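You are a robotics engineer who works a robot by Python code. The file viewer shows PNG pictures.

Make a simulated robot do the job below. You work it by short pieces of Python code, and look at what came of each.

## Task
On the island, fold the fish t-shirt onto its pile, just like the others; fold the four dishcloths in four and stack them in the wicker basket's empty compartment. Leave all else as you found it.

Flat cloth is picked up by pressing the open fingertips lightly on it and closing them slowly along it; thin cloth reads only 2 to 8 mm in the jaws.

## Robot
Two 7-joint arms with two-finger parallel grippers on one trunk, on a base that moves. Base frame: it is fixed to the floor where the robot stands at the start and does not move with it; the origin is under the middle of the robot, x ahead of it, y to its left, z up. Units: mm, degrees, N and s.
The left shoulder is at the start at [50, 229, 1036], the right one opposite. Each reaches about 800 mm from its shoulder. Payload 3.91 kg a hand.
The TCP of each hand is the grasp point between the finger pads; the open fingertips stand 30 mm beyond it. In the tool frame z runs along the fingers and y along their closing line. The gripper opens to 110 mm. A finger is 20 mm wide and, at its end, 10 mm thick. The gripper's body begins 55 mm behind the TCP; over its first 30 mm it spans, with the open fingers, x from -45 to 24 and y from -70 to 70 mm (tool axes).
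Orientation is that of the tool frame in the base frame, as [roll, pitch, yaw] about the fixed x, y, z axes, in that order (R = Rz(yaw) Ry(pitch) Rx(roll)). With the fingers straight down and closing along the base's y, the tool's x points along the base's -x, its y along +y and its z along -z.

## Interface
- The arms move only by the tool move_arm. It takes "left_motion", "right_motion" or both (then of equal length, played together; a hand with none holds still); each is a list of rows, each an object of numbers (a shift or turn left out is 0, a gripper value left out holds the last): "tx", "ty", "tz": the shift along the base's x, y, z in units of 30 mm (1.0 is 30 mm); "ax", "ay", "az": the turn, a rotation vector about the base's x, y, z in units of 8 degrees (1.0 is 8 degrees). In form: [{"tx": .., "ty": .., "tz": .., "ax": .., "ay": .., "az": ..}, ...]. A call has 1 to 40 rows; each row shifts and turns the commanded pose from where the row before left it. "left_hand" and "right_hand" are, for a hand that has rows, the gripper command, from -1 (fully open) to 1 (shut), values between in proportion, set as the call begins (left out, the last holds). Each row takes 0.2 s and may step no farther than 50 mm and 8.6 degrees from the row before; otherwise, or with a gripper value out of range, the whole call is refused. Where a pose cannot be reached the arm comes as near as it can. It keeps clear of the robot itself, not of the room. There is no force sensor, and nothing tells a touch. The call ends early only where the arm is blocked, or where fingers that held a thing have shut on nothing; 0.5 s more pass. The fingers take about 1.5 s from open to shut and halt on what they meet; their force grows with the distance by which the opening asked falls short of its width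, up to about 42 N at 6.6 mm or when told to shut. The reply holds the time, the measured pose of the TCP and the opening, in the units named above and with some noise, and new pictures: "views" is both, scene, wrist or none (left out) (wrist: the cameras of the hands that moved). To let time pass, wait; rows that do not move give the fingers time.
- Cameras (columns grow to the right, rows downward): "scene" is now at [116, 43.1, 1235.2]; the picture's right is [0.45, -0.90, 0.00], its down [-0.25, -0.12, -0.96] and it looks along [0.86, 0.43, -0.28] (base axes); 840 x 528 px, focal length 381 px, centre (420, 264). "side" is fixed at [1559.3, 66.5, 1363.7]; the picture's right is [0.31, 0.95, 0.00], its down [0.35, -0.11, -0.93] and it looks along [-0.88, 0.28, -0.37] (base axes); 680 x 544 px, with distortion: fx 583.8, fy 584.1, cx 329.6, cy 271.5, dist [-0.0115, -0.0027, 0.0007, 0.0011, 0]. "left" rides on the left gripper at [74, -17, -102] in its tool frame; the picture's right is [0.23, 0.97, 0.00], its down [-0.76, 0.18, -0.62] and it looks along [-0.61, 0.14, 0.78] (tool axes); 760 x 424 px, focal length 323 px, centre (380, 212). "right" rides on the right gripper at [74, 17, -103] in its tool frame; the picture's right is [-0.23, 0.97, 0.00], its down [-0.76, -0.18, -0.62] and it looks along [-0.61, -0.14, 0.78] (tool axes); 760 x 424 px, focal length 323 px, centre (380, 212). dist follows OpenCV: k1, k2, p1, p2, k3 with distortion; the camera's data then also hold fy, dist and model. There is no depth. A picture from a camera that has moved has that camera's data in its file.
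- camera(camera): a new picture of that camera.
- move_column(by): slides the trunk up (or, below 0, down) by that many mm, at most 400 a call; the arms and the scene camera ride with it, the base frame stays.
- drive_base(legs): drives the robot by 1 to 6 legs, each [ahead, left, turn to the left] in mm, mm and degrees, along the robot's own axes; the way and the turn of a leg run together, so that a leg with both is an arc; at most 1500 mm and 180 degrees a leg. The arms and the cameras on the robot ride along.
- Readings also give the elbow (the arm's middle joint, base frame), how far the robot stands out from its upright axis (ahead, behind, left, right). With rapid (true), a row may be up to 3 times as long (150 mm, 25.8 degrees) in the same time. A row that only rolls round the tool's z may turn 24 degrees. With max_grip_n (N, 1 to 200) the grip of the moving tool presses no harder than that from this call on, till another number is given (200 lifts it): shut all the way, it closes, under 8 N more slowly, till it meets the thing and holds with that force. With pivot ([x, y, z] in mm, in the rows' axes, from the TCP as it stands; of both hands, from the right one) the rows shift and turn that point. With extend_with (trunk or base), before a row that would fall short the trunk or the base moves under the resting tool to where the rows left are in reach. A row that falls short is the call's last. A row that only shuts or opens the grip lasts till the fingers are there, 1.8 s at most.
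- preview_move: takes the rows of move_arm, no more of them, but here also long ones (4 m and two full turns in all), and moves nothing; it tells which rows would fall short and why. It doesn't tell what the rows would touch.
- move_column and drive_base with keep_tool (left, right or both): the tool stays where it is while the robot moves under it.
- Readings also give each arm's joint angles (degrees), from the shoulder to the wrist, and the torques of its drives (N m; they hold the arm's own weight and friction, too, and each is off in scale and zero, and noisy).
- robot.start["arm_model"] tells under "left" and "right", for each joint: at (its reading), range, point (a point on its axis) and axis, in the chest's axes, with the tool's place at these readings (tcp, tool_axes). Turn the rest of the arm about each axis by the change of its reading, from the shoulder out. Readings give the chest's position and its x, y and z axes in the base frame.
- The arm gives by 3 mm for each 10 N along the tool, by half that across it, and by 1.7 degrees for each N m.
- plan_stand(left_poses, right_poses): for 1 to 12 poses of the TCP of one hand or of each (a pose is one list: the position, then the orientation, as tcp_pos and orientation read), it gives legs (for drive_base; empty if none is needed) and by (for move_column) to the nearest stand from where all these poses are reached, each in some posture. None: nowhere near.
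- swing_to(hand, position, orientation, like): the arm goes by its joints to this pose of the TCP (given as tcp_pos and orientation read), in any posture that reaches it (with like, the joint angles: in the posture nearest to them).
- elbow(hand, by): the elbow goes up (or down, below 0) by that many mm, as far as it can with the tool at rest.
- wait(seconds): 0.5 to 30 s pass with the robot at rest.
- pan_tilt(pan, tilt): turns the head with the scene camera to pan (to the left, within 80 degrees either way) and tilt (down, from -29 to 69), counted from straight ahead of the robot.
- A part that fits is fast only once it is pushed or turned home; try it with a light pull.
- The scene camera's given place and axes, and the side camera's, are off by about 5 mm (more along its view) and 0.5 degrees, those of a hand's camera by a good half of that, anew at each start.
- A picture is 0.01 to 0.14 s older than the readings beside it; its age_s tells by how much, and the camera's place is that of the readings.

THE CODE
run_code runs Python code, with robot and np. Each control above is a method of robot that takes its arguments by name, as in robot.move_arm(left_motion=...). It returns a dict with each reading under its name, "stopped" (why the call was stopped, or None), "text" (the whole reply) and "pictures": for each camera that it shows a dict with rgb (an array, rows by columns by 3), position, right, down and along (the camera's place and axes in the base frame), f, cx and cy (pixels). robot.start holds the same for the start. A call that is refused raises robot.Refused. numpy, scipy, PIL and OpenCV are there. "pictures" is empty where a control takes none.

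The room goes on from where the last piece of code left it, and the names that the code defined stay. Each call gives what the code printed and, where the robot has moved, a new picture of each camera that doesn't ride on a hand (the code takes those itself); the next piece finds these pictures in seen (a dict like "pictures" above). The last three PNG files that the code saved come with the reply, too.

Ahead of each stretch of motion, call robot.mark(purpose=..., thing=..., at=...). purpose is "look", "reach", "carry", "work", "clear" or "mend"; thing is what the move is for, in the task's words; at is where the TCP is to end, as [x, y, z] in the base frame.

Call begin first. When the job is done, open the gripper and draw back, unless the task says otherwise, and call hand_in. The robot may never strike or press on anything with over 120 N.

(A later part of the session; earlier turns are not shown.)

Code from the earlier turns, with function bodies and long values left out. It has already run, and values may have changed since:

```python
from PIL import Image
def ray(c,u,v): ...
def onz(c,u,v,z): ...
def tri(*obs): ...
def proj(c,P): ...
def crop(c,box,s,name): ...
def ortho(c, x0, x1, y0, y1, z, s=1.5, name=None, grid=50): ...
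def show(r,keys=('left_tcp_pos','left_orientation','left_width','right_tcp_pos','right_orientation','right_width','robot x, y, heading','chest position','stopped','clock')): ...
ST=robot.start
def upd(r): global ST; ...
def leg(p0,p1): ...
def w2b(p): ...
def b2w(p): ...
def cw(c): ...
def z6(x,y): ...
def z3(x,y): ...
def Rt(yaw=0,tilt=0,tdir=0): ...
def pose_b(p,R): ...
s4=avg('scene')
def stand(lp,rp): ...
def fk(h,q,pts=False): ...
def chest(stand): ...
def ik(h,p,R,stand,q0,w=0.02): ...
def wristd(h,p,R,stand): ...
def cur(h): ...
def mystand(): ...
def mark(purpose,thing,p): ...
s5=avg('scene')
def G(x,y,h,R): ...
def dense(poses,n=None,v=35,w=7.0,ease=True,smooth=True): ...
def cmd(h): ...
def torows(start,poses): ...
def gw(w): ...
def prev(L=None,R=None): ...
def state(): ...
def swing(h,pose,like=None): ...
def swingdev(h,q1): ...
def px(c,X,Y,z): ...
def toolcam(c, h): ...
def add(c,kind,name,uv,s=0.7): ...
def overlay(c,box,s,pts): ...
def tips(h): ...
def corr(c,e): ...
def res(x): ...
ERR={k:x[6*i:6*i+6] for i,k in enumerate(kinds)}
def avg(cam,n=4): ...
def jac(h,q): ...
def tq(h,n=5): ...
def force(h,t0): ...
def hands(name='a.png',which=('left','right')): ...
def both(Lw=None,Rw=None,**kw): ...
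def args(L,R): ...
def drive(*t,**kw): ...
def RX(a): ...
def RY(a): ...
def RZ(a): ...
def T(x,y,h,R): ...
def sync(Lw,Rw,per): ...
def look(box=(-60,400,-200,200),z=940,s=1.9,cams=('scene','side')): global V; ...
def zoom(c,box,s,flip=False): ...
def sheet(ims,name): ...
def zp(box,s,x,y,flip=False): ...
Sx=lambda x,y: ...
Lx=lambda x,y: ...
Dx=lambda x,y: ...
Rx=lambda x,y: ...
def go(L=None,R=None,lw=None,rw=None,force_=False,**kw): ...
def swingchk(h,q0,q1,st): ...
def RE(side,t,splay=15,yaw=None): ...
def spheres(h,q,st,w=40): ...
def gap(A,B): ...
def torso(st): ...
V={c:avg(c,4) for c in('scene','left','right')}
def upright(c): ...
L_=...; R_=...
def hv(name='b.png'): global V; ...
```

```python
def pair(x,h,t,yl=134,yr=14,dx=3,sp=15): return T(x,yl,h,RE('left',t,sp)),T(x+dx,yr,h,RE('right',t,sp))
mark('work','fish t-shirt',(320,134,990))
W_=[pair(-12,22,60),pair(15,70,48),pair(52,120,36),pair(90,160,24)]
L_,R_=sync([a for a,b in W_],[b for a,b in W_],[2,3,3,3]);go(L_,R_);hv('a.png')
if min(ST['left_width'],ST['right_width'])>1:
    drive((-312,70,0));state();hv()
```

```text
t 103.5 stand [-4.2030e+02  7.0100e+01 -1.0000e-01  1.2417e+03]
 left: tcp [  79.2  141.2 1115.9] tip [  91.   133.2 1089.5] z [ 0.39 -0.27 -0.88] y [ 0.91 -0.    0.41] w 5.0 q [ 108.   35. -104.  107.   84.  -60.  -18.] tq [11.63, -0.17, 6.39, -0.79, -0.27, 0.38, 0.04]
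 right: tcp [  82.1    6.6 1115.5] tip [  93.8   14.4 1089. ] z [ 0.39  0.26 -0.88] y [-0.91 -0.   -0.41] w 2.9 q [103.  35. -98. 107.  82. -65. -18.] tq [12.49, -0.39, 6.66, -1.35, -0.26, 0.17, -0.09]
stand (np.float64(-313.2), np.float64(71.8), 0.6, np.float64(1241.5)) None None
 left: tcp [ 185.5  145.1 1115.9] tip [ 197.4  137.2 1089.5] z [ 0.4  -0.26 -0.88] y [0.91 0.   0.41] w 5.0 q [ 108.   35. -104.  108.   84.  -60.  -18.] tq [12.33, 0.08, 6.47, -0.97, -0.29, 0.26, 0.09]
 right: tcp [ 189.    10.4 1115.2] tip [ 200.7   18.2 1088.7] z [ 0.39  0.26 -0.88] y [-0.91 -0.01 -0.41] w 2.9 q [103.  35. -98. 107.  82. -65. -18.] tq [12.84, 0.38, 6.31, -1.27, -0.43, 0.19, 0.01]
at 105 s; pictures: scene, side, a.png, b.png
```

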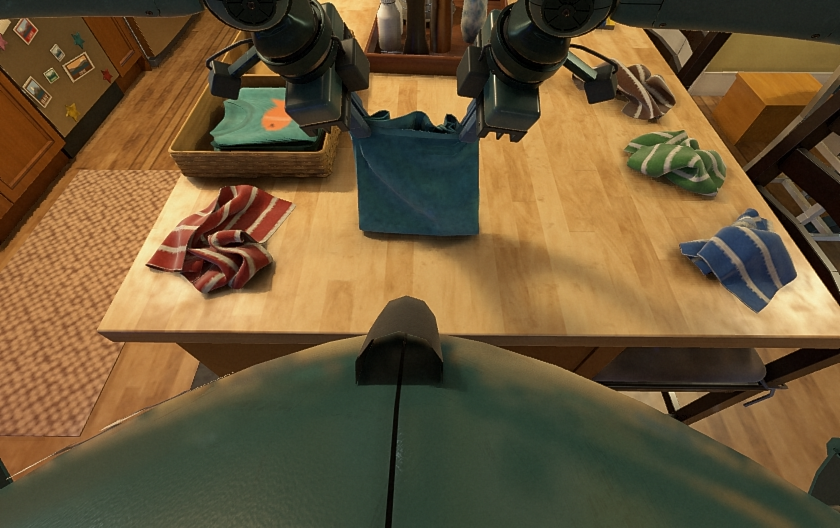

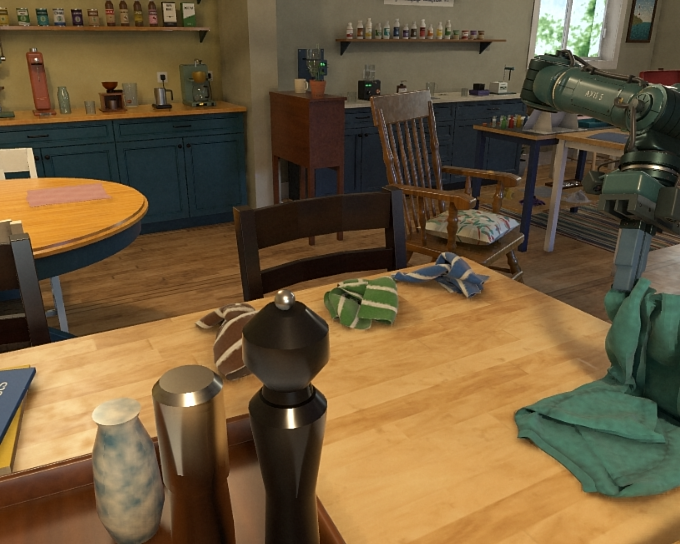

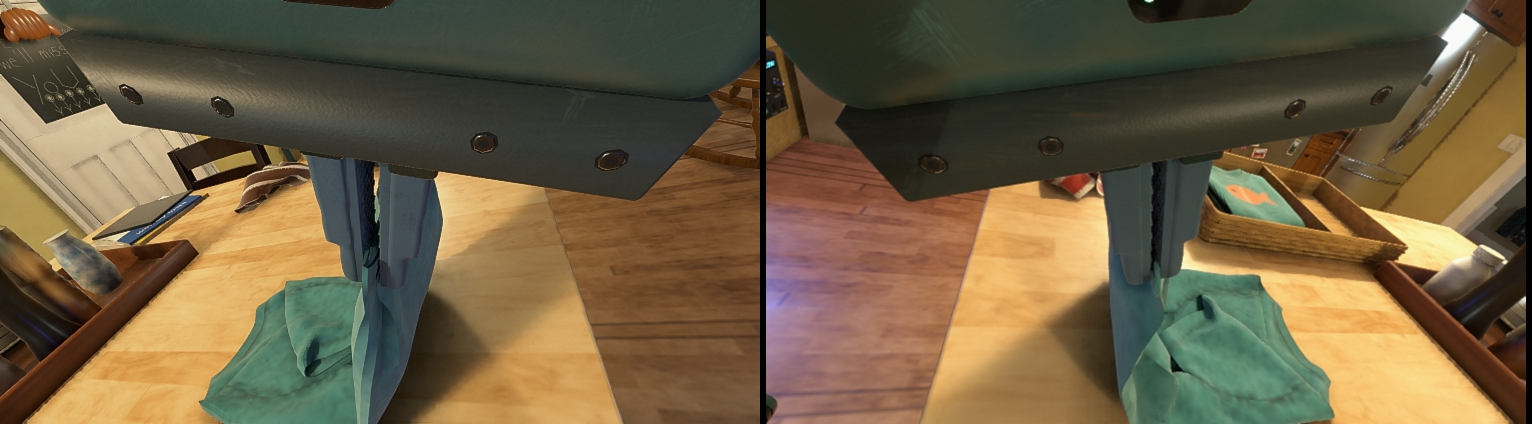

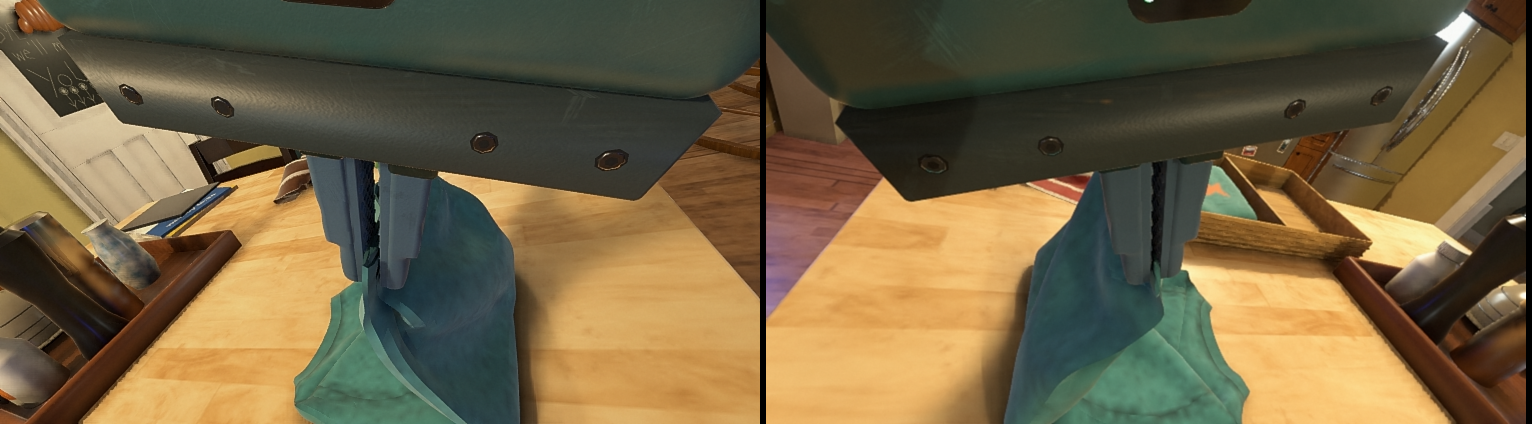

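```python
mark('work','fish t-shirt',(328,130,990))
W_=[pair(245,135,16,133,13,2,16),pair(292,88,9,131,10,2,18),pair(322,42,4,130,8,2,20)]
L_,R_=sync([a for a,b in W_],[b for a,b in W_],[3,3,4]);go(L_,R_);look(z=955)
```

```text
t 107.9 stand [-3.1260e+02  7.1800e+01  6.0000e-01  1.2414e+03]
 left: tcp [320.9 140.4 998.4] tip [322.8 130.1 970.3] z [ 0.06 -0.34 -0.94] y [ 1.   -0.    0.07] w 5.0 q [ 86.  10. -96.  41. 109. -69. -64.] tq [16.0, -0.04, 4.47, -0.34, 0.27, 0.02, 0.0]
 right: tcp [322.5  -2.3 998.9] tip [324.5   8.  970.8] z [ 0.07  0.34 -0.94] y [-1.   -0.   -0.07] w 2.9 q [ 84.  13. -91.  44. 104. -71. -63.] tq [17.23, 1.22, 4.26, -0.16, -0.07, 0.16, 0.01]
at 108 s; pictures: scene, side, b.png, a.png
```

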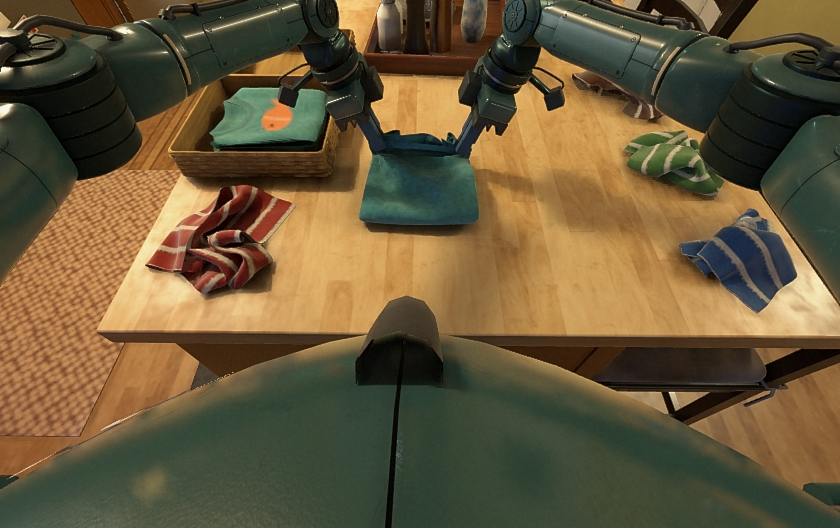

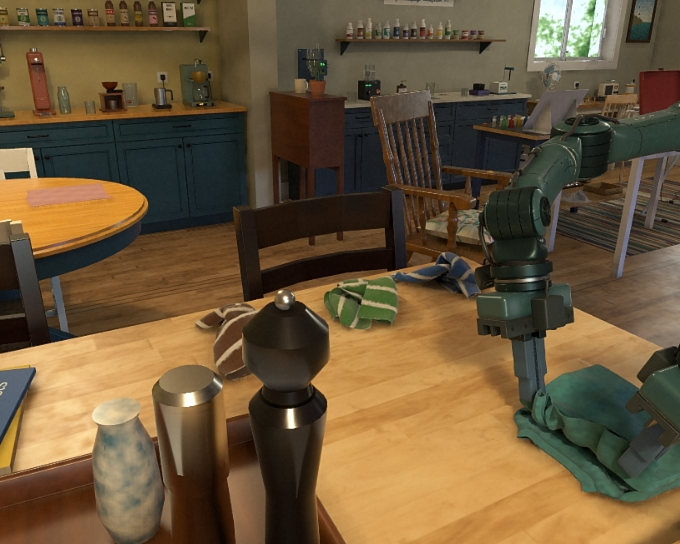

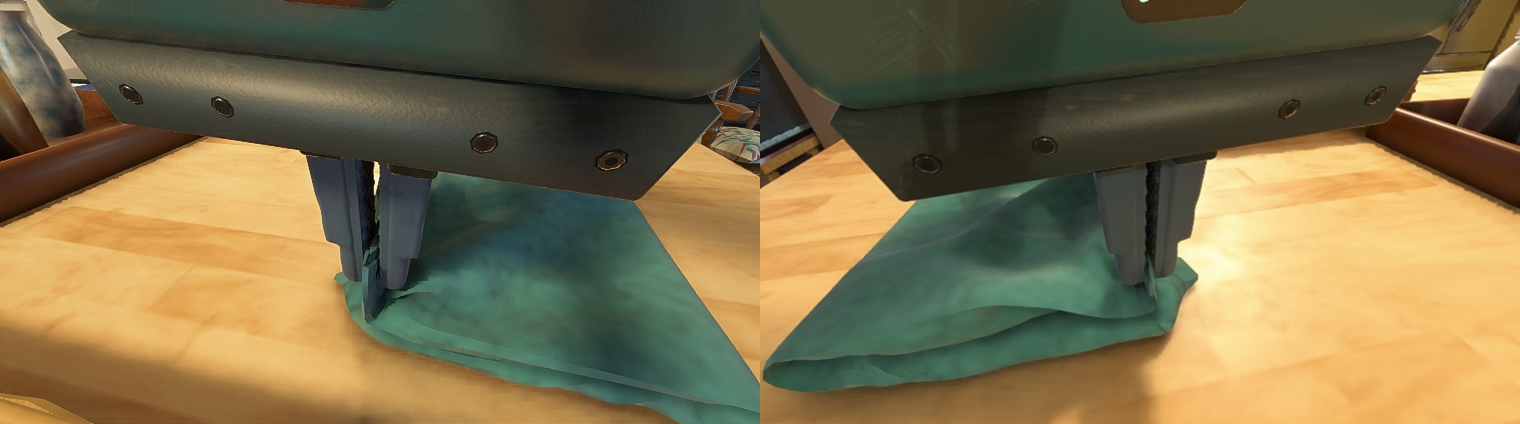

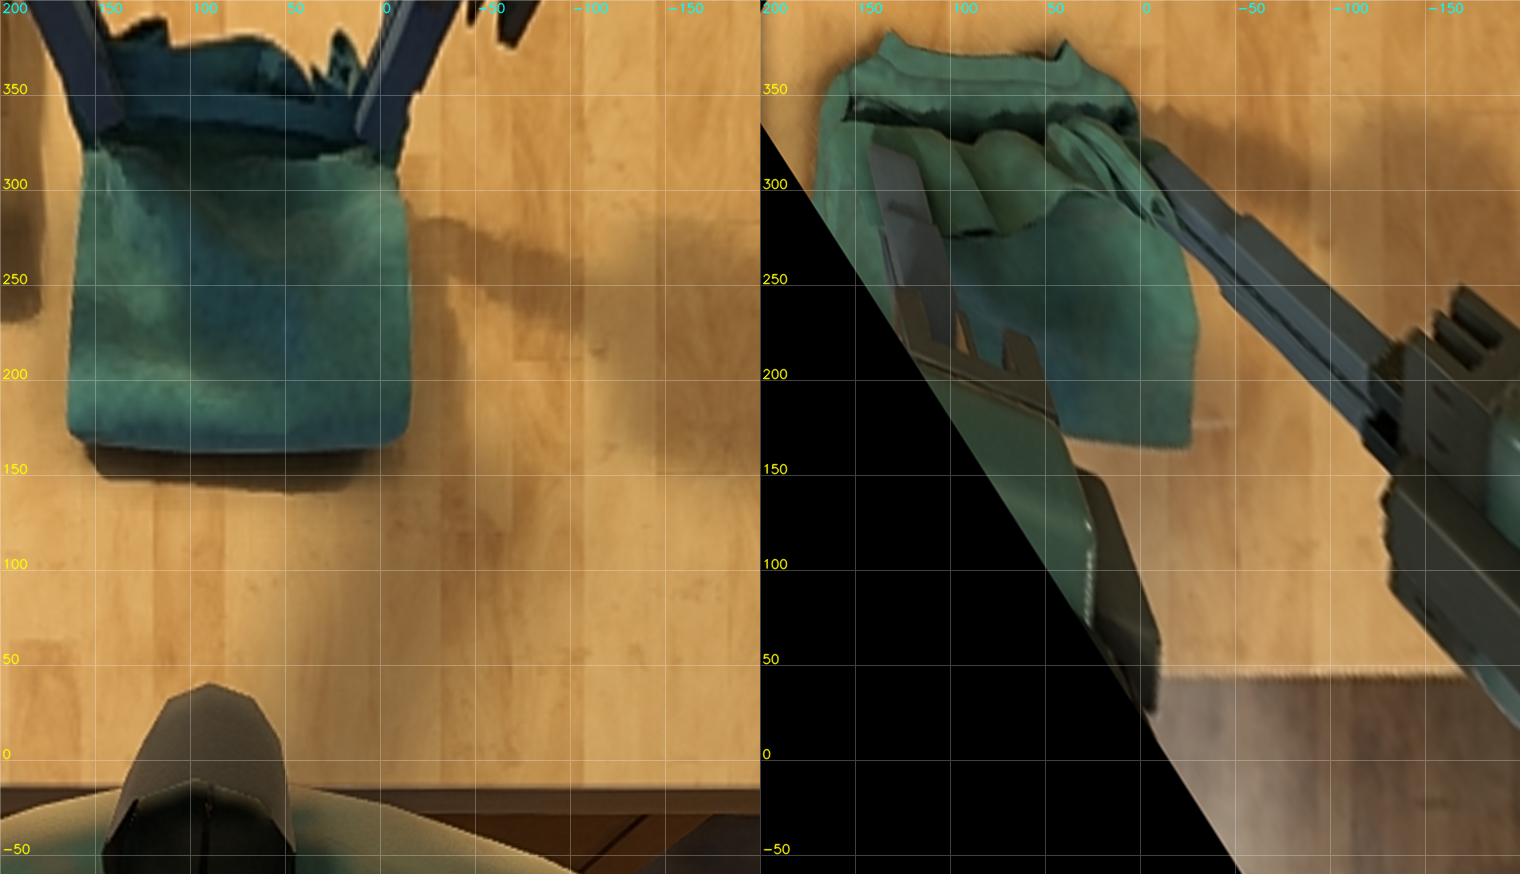

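```python
mark('clear','fish t-shirt',(355,130,1000))
W_=[pair(326,34,5,130,8,2,20),pair(338,33,8,130,8,2,20),pair(362,36,15,130,8,2,20),pair(366,75,16,132,6,2,20)]
L_,R_=sync([a for a,b in W_],[b for a,b in W_],[1,2,3,2]);go(L_,R_,lw=34,rw=34,quiet=True)
mark('reach','fish t-shirt',(175,130,965))
W_=[pair(290,100,15,133,10,2,18),pair(178,85,15,135,12,2,15)]
L_,R_=sync([a for a,b in W_],[b for a,b in W_],[3,4]);go(L_,R_,lw=56,rw=56);look(z=955)
sheet([zoom(V['scene'],(335,125,505,245),5),zoom(V['side'],(500,340,680,510),4.8)],'c.png')
```

```text
t 111.9 stand [-3.1210e+02  7.1600e+01  6.0000e-01  1.2358e+03]
 left: tcp [ 171.6  142.9 1042.1] tip [ 179.   135.  1014.1] z [ 0.25 -0.26 -0.93] y [ 0.97 -0.    0.26] w 56.1 q [ 101.   34. -107.  105.   87.  -58.  -20.] tq [12.07, -0.37, 6.32, -0.59, -0.06, 0.35, -0.04]
 right: tcp [ 173.2    4.  1041.6] tip [ 180.7   12.  1013.7] z [ 0.25  0.27 -0.93] y [-0.97 -0.   -0.26] w 55.9 q [  96.   36. -100.  105.   84.  -62.  -20.] tq [12.49, -0.46, 6.69, -0.82, -0.15, 0.14, -0.08]
at 112 s; pictures: scene, side, b.png, a.png, c.png
```

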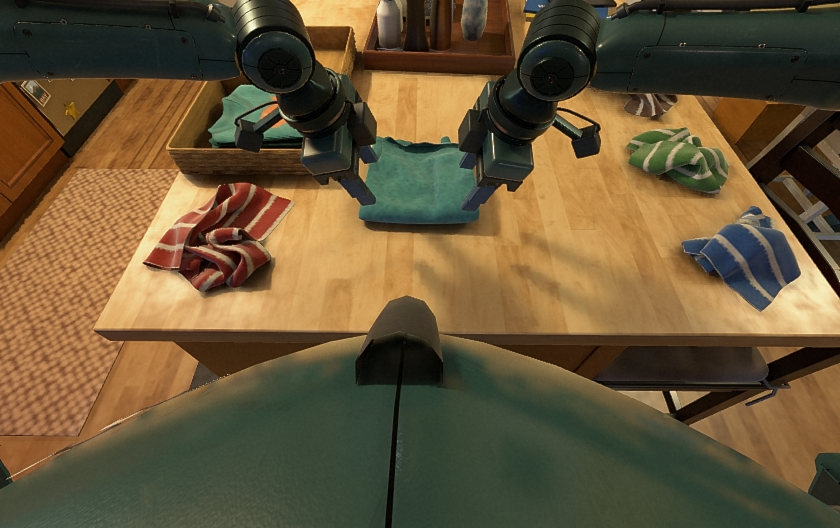

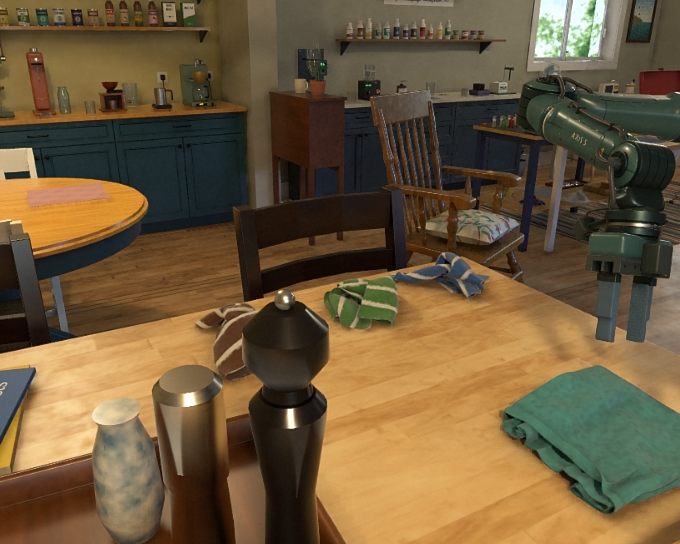

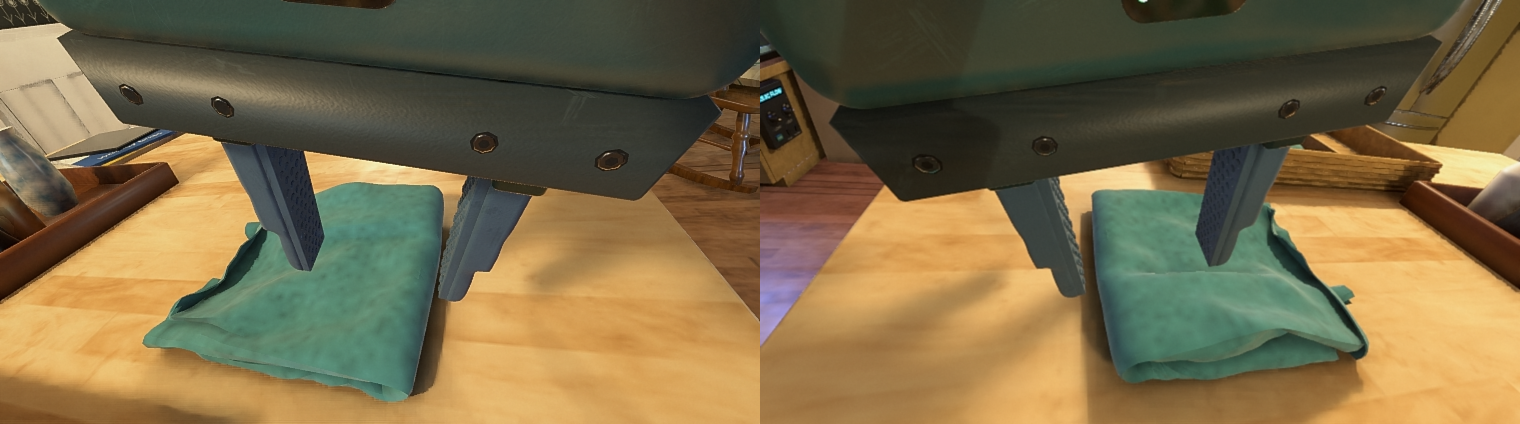

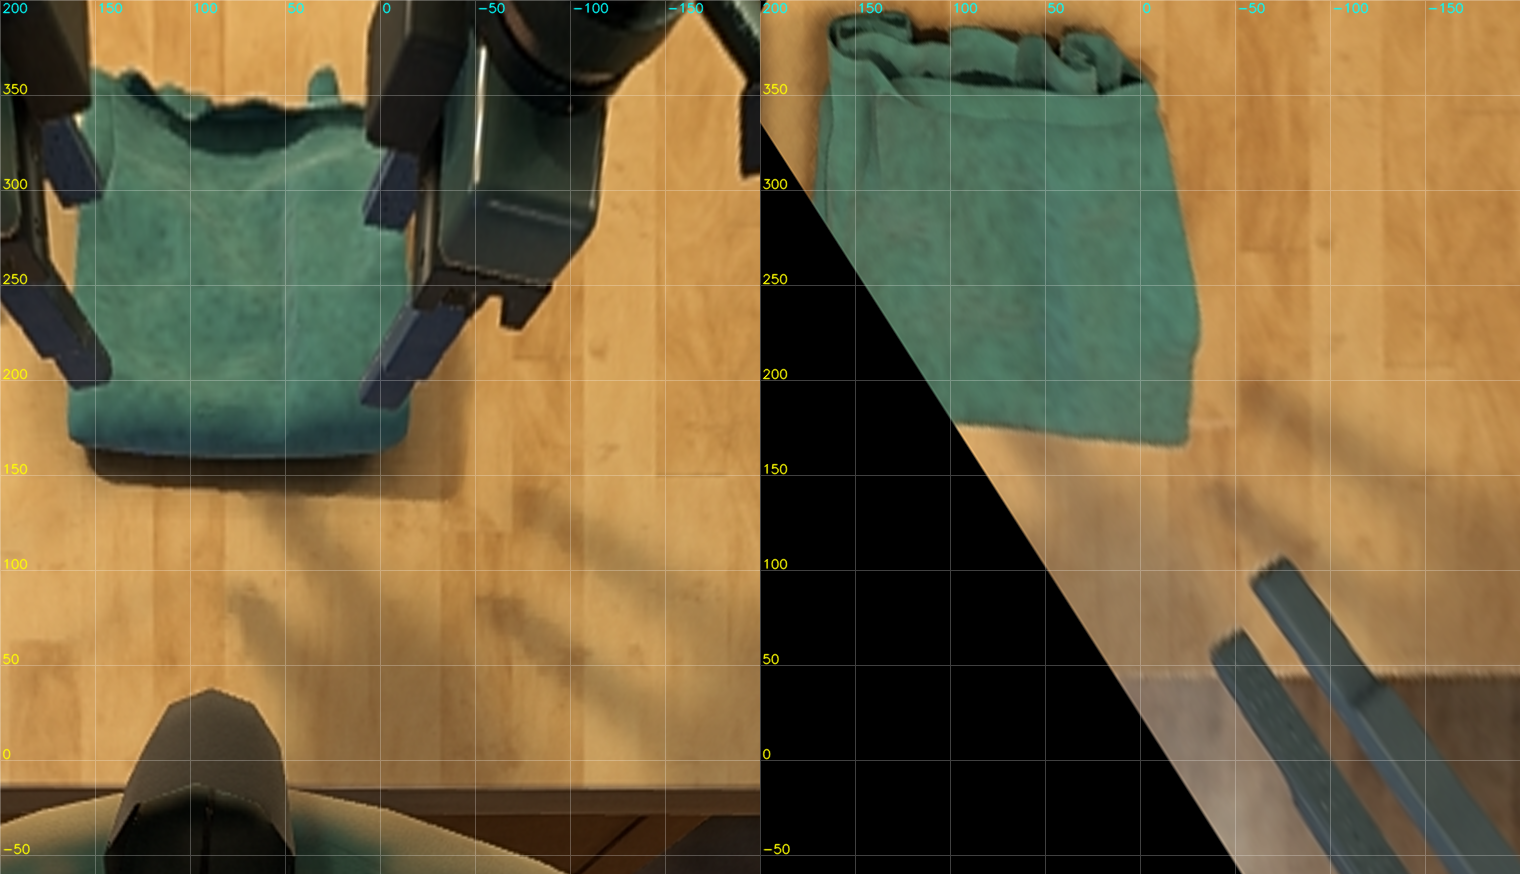

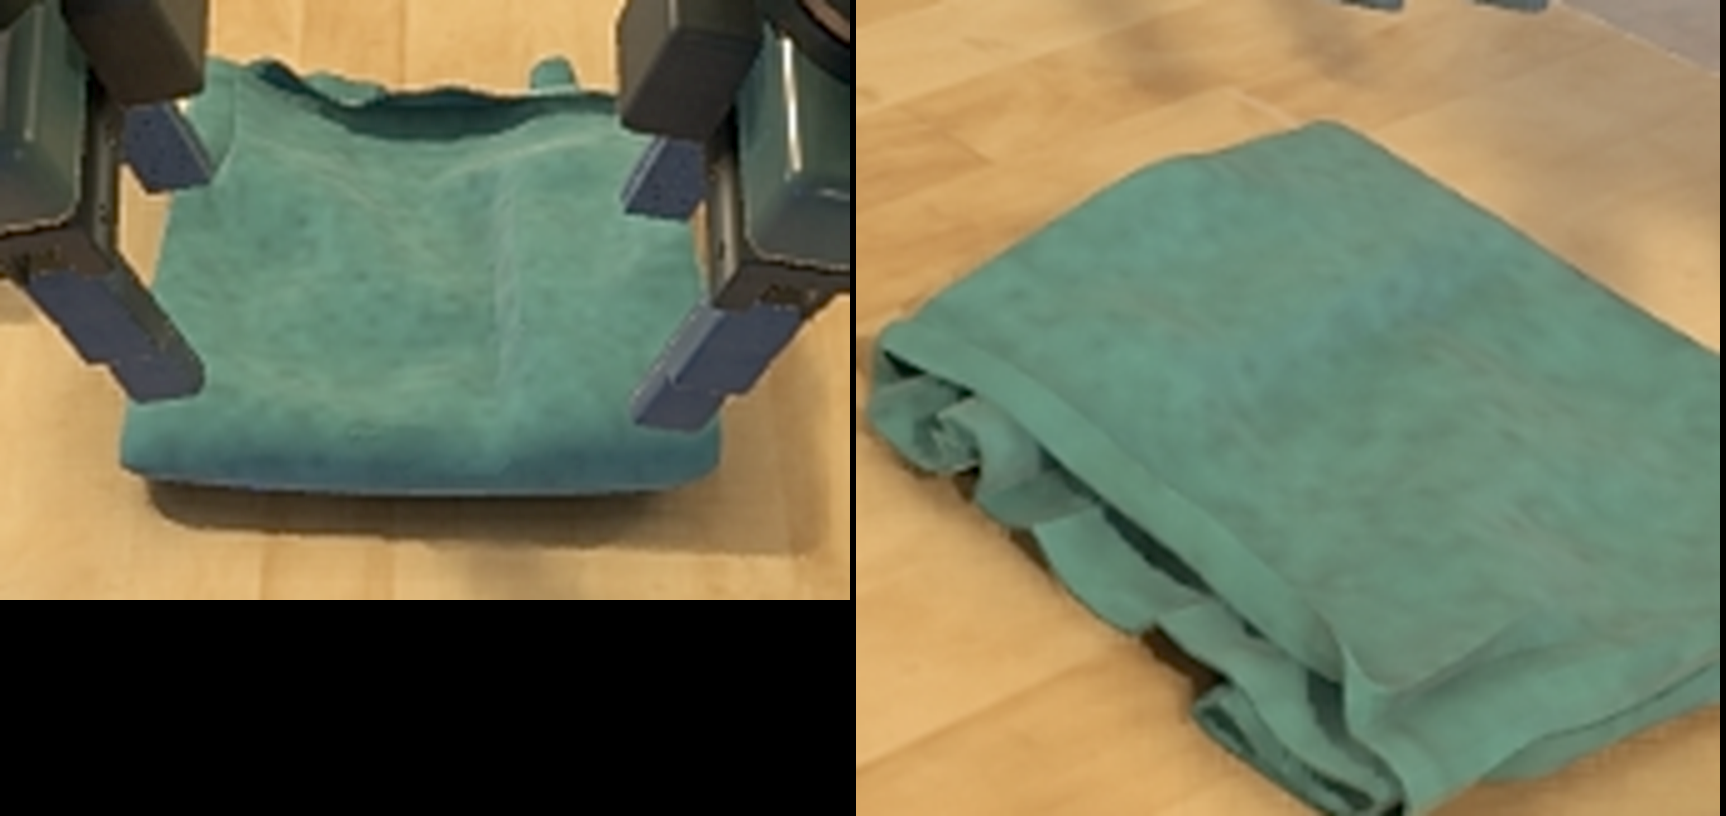

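```python
Image.fromarray(np.hstack([ortho(V[c],120,400,-50,200,945,3.2,None,20) for c in('left','right')])).save('c.png')
Lx=lambda x,y:(V['left'],759-x,423-y);Rx=lambda x,y:(V['right'],759-(x-760),423-y)
print(tri(Rx(1132,368),(V['side'],*zp((500,340),4.8,1322-856,122))))
```

```text
(array([181.7, -14.2, 964. ]), [1.6, 1.6])
at 112 s; pictures: c.png
```

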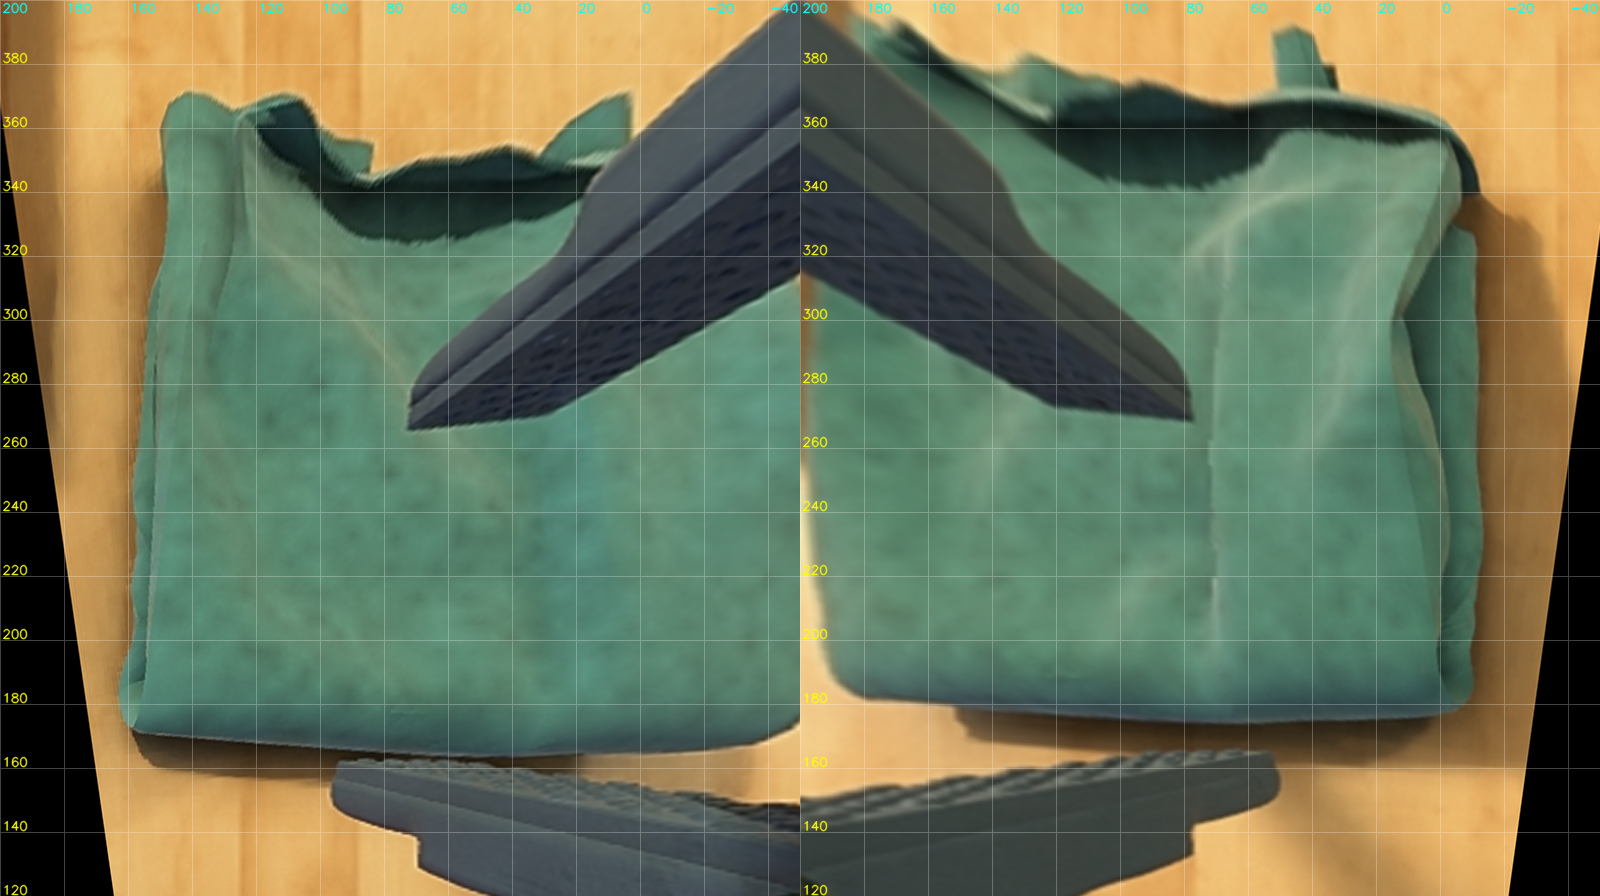

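```python
mark('reach','fish t-shirt',(194,138,970))
W_=[pair(174,45,27,138,10,6,15),pair(179,21,30,138,10,6,15)]
L_,R_=sync([a for a,b in W_],[b for a,b in W_],[3,3]);go(L_,R_,lw=43,rw=43);hv('a.png')
W_=[pair(195,15.5,30,138,10,6,15)]
L_,R_=sync([a for a,b in W_],[b for a,b in W_],4);go(L_,R_,lw=0,rw=0);hv()
```

```text
right off by [-0.5  0.1  2.3]
t 113.6 stand [-3.1320e+02  7.1700e+01  6.0000e-01  1.2376e+03]
 left: tcp [165.  145.4 975.7] tip [179.5 137.5 950.6] z [ 0.48 -0.26 -0.84] y [0.87 0.   0.5 ] w 43.9 q [  94.   34. -114.  113.   51.  -51.    2.] tq [11.69, 0.11, 5.84, 0.74, -0.22, 0.12, -0.02]
 right: tcp [170.1   2.4 977.4] tip [184.5  10.1 952.3] z [ 0.48  0.26 -0.84] y [-0.87 -0.   -0.5 ] w 43.9 q [  89.   36. -108.  113.   51.  -55.   -2.] tq [11.48, -0.46, 5.07, -0.59, -0.4, 0.15, -0.09]
t 115.3 stand [-3.1270e+02  7.1900e+01  6.0000e-01  1.2375e+03]
 left: tcp [180.9 145.2 969.8] tip [195.4 137.3 944.7] z [ 0.48 -0.26 -0.84] y [0.87 0.   0.5 ] w 6.5 q [  93.   33. -114.  109.   52.  -49.   -0.] tq [11.79, 0.36, 5.83, 0.81, -0.25, 0.07, 0.07]
 right: tcp [187.1   3.  970.9] tip [201.6  10.8 945.8] z [ 0.48  0.26 -0.84] y [-0.87 -0.   -0.5 ] w 8.4 q [  88.   35. -108.  109.   52.  -53.   -4.] tq [10.6, 0.93, 4.85, 0.34, -0.23, -0.11, -0.01]
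at 116 s; pictures: scene, side, a.png, b.png
```

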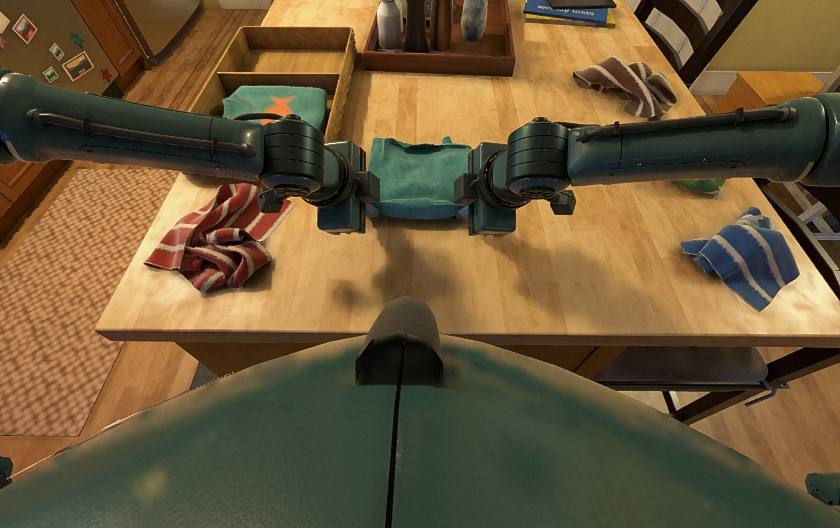

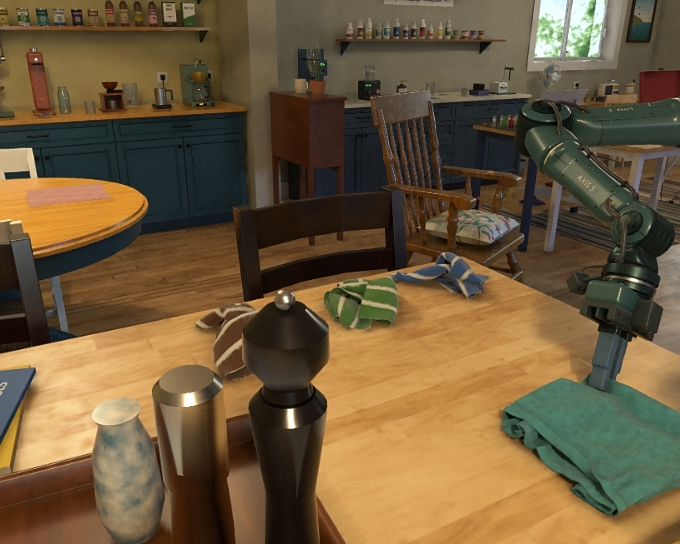

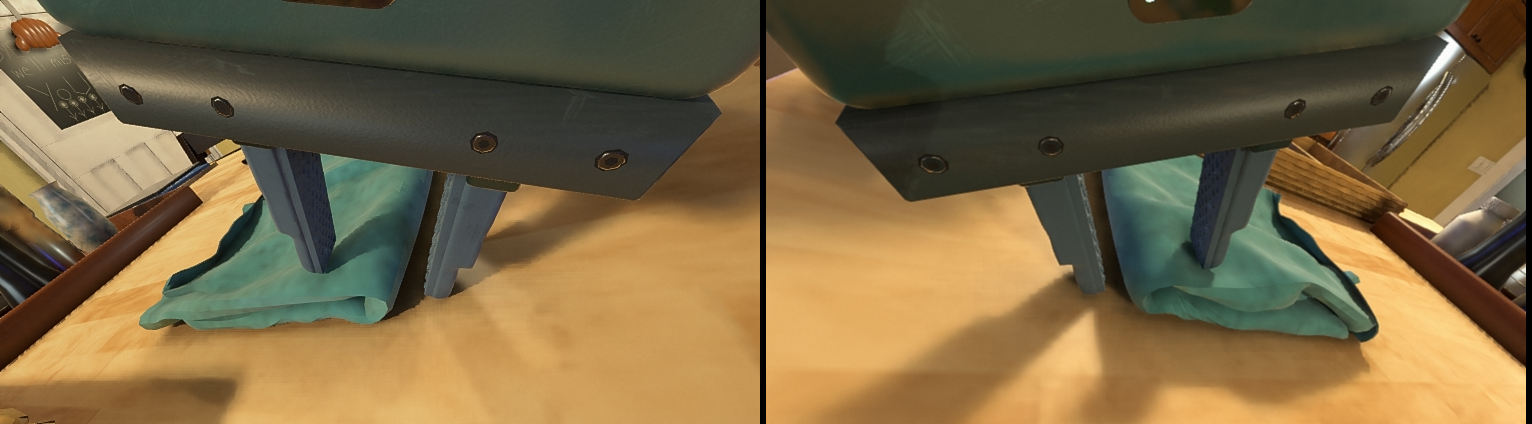

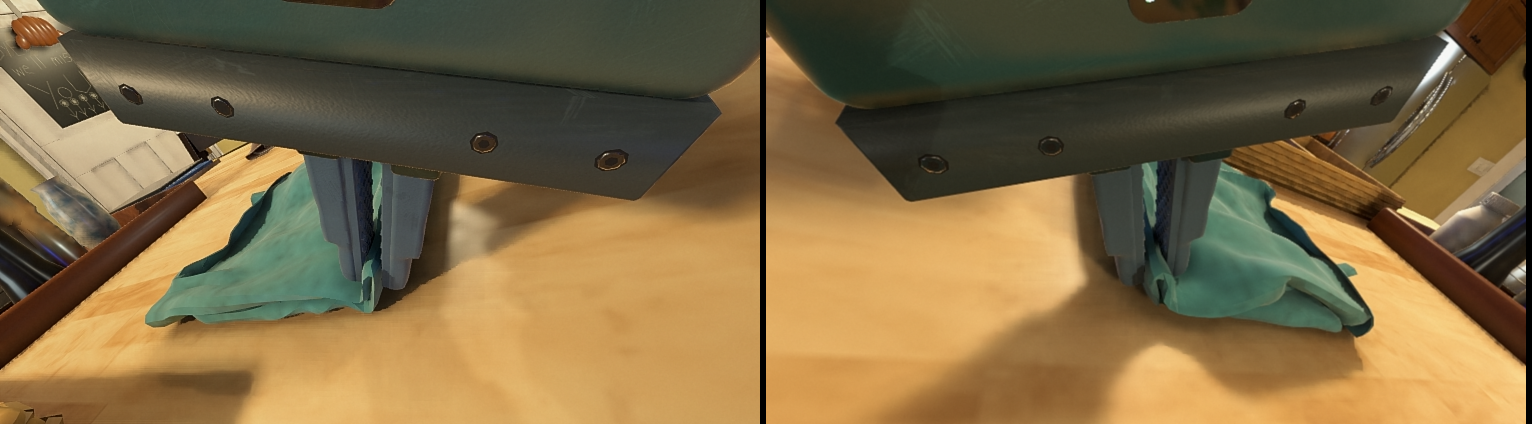

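```python
mark('carry','fish t-shirt',(200,138,1240))
W_=[pair(198,50,26,138,10,6),pair(225,130,14,138,10,6),pair(225,210,4,138,10,6),pair(190,285,0,138,10,6)]
L_,R_=sync([a for a,b in W_],[b for a,b in W_],[3,4,4,4]);go(L_,R_);hv()
```

```text
t 119.6 stand [-3.1250e+02  7.1800e+01  6.0000e-01  1.2359e+03]
 left: tcp [ 190.3  146.  1243.1] tip [ 190.2  138.3 1214.1] z [-0.   -0.26 -0.97] y [ 1. -0. -0.] w 6.3 q [116.  25. -95.  76. 121. -89. -37.] tq [13.74, -0.71, 5.86, -1.84, 0.19, 0.17, 0.02]
 right: tcp [ 196.     2.1 1242.9] tip [ 196.1   10.  1213.9] z [ 0.    0.26 -0.97] y [-1. -0. -0.] w 7.3 q [112.  25. -90.  76. 117. -92. -36.] tq [13.57, -0.42, 5.61, -2.12, 0.04, 0.1, -0.03]
at 120 s; pictures: scene, side, b.png
```

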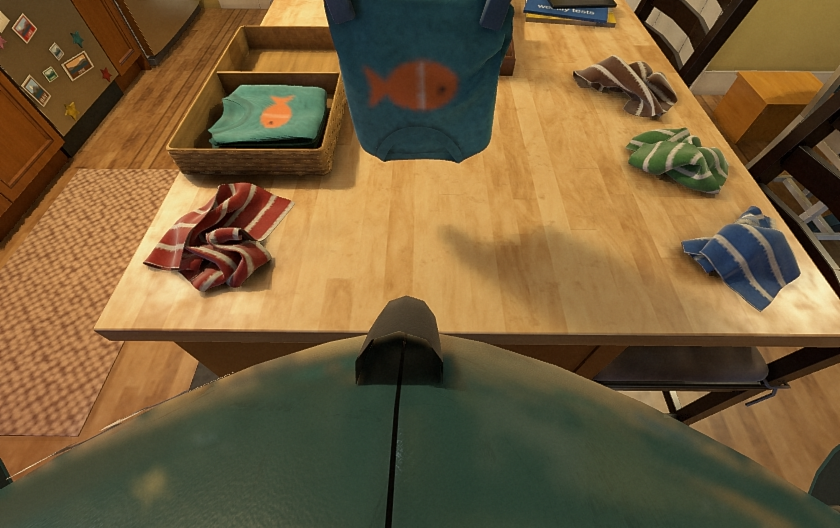

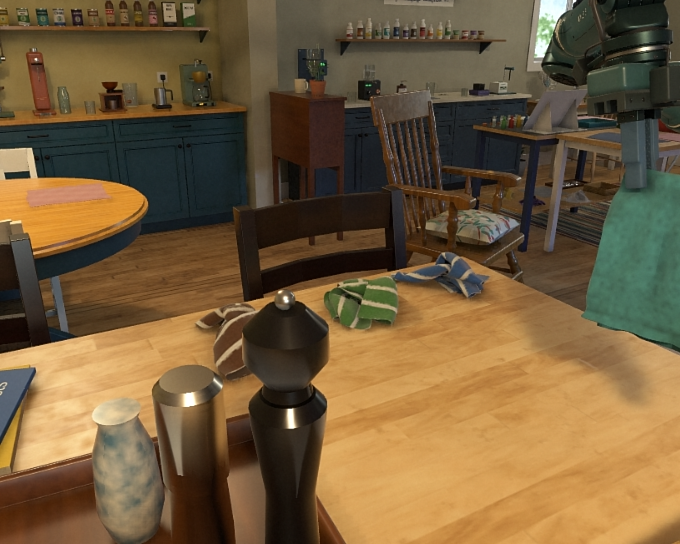

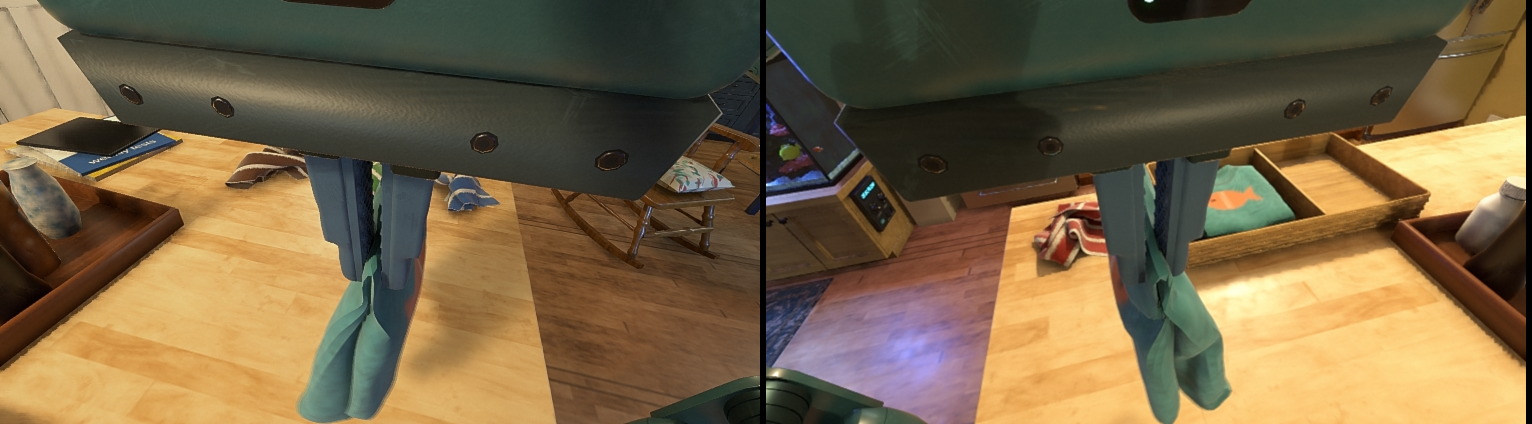

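```python
mark('carry','fish t-shirt',(480,280,1020))
r=drive((-370,480,0),(0,865,-90),(418,818,-90));state()
V={c:avg(c,3) for c in('scene','side','left','right')};sheet([upright(V['left']),upright(V['right'])],'b.png')
```

```text
stand (np.float64(423.2), np.float64(835.6), -89.8, np.float64(1236.0)) None leg 2
 left: tcp [ 494.6  332.9 1243.5] tip [ 486.9  333.  1214.5] z [-0.26  0.   -0.97] y [-0.01 -1.   -0.  ] w 6.1 q [116.  25. -95.  76. 121. -89. -37.] tq [13.56, -0.43, 5.93, -1.7, 0.19, 0.2, -0.05]
 right: tcp [ 351.5  327.3 1242.8] tip [ 359.3  327.2 1213.8] z [ 0.26 -0.   -0.97] y [ 0.01  1.   -0.  ] w 6.9 q [112.  25. -90.  76. 117. -92. -35.] tq [14.08, 0.5, 5.44, -2.17, 0.03, 0.11, 0.03]
at 134 s; pictures: scene, side, b.png
```

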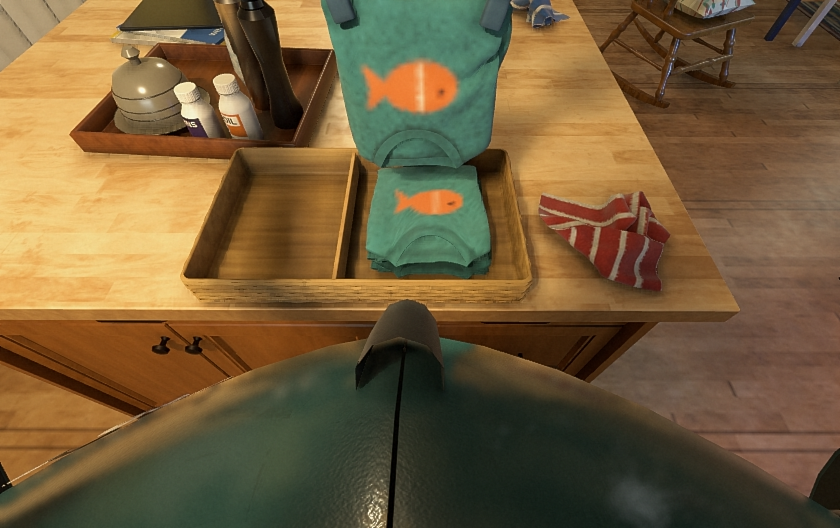

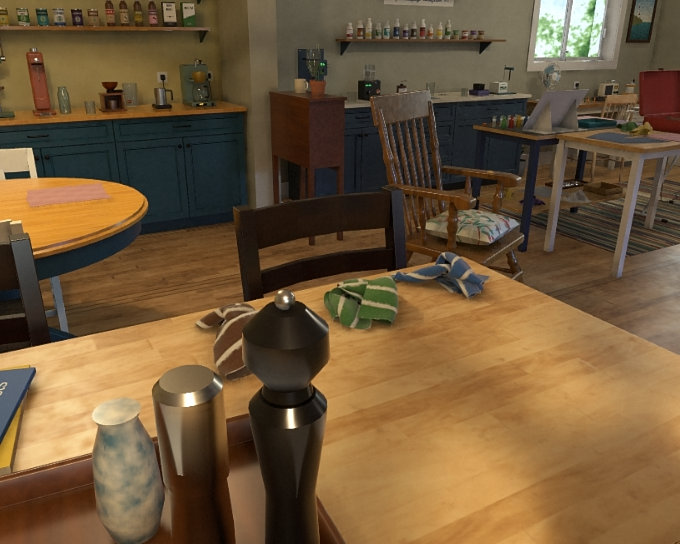

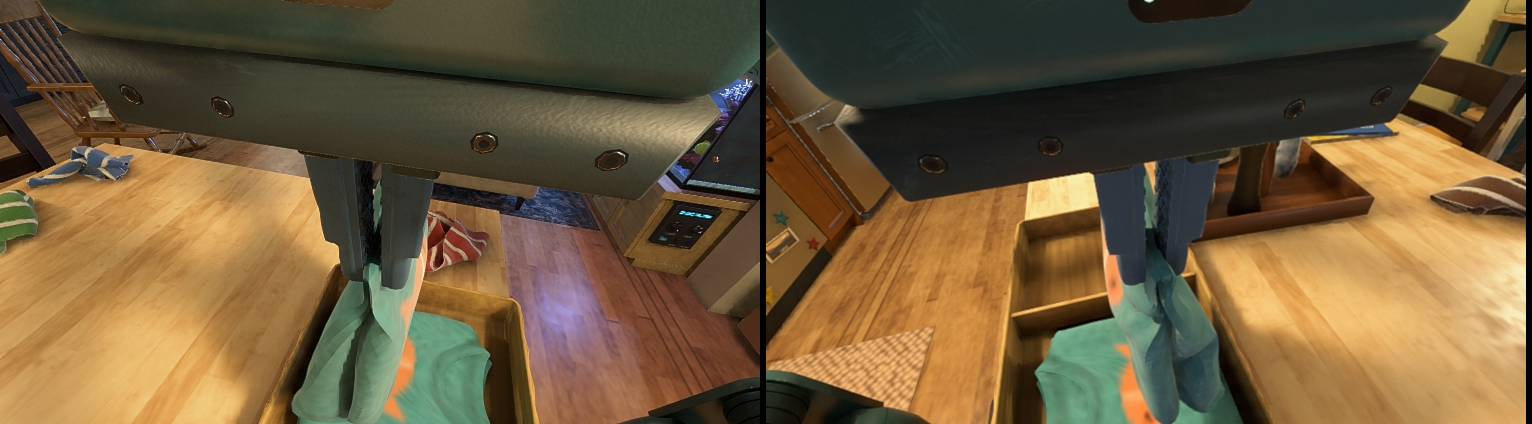

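```python
sK=V['scene']=avg('scene',6)
sheet([zoom(sK,(330,20,540,310),3.4),zoom(V['left'],(250,250,550,424),3,True)],'a.png')
Image.fromarray(np.hstack([ortho(sK,270,760,200,520,z,2.4,None,20) for z in(966,988)])).save('c.png')
s5c=corr(s5,ERR['scene']);s4c=corr(s4,ERR['scene'])
for n,a,b in [('rim X- Y+',(532,281),z6(85,738)),('rim X- Y-',(506,149),z6(935,728)),('rim X+ Y+',(181,277),z6(585,130)),('rim X+ Y-',(235,148),z6(1180,128)),('div Y+',(336,279),z6(422,357)),('div Y-',(354,153),z6(1085,355)),('eye',(452,203),z6(685,605)),('tail',(395,212),z6(703,473)),('collar',(395,269),z6(437,492)),('collar',(469,269),z6(337,655))]:
    print(n,tri((sK,*a),(s4c,*b)))
```

```text
rim X- Y+ (array([286.9, 480.8, 985.9]), [4.0, 4.0])
rim X- Y- (array([285.3, 231.3, 985.9]), [2.3, 2.3])
rim X+ Y+ (array([714.6, 479. , 986.1]), [0.1, 0.1])
rim X+ Y- (array([717.5, 232.2, 984.2]), [1.5, 1.5])
div Y+ (array([526.5, 476.5, 981. ]), [2.0, 2.0])
div Y- (array([527.7, 236. , 979.2]), [0.0, 0.0])
eye (array([375.4, 337.5, 972. ]), [1.9, 1.9])
tail (array([458. , 356.6, 972.5]), [1.3, 1.3])
collar (array([455.6, 450.9, 966.9]), [2.9, 2.9])
collar (array([359.2, 448. , 964.4]), [4.2, 4.2])
at 135 s; pictures: a.png, c.png
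```

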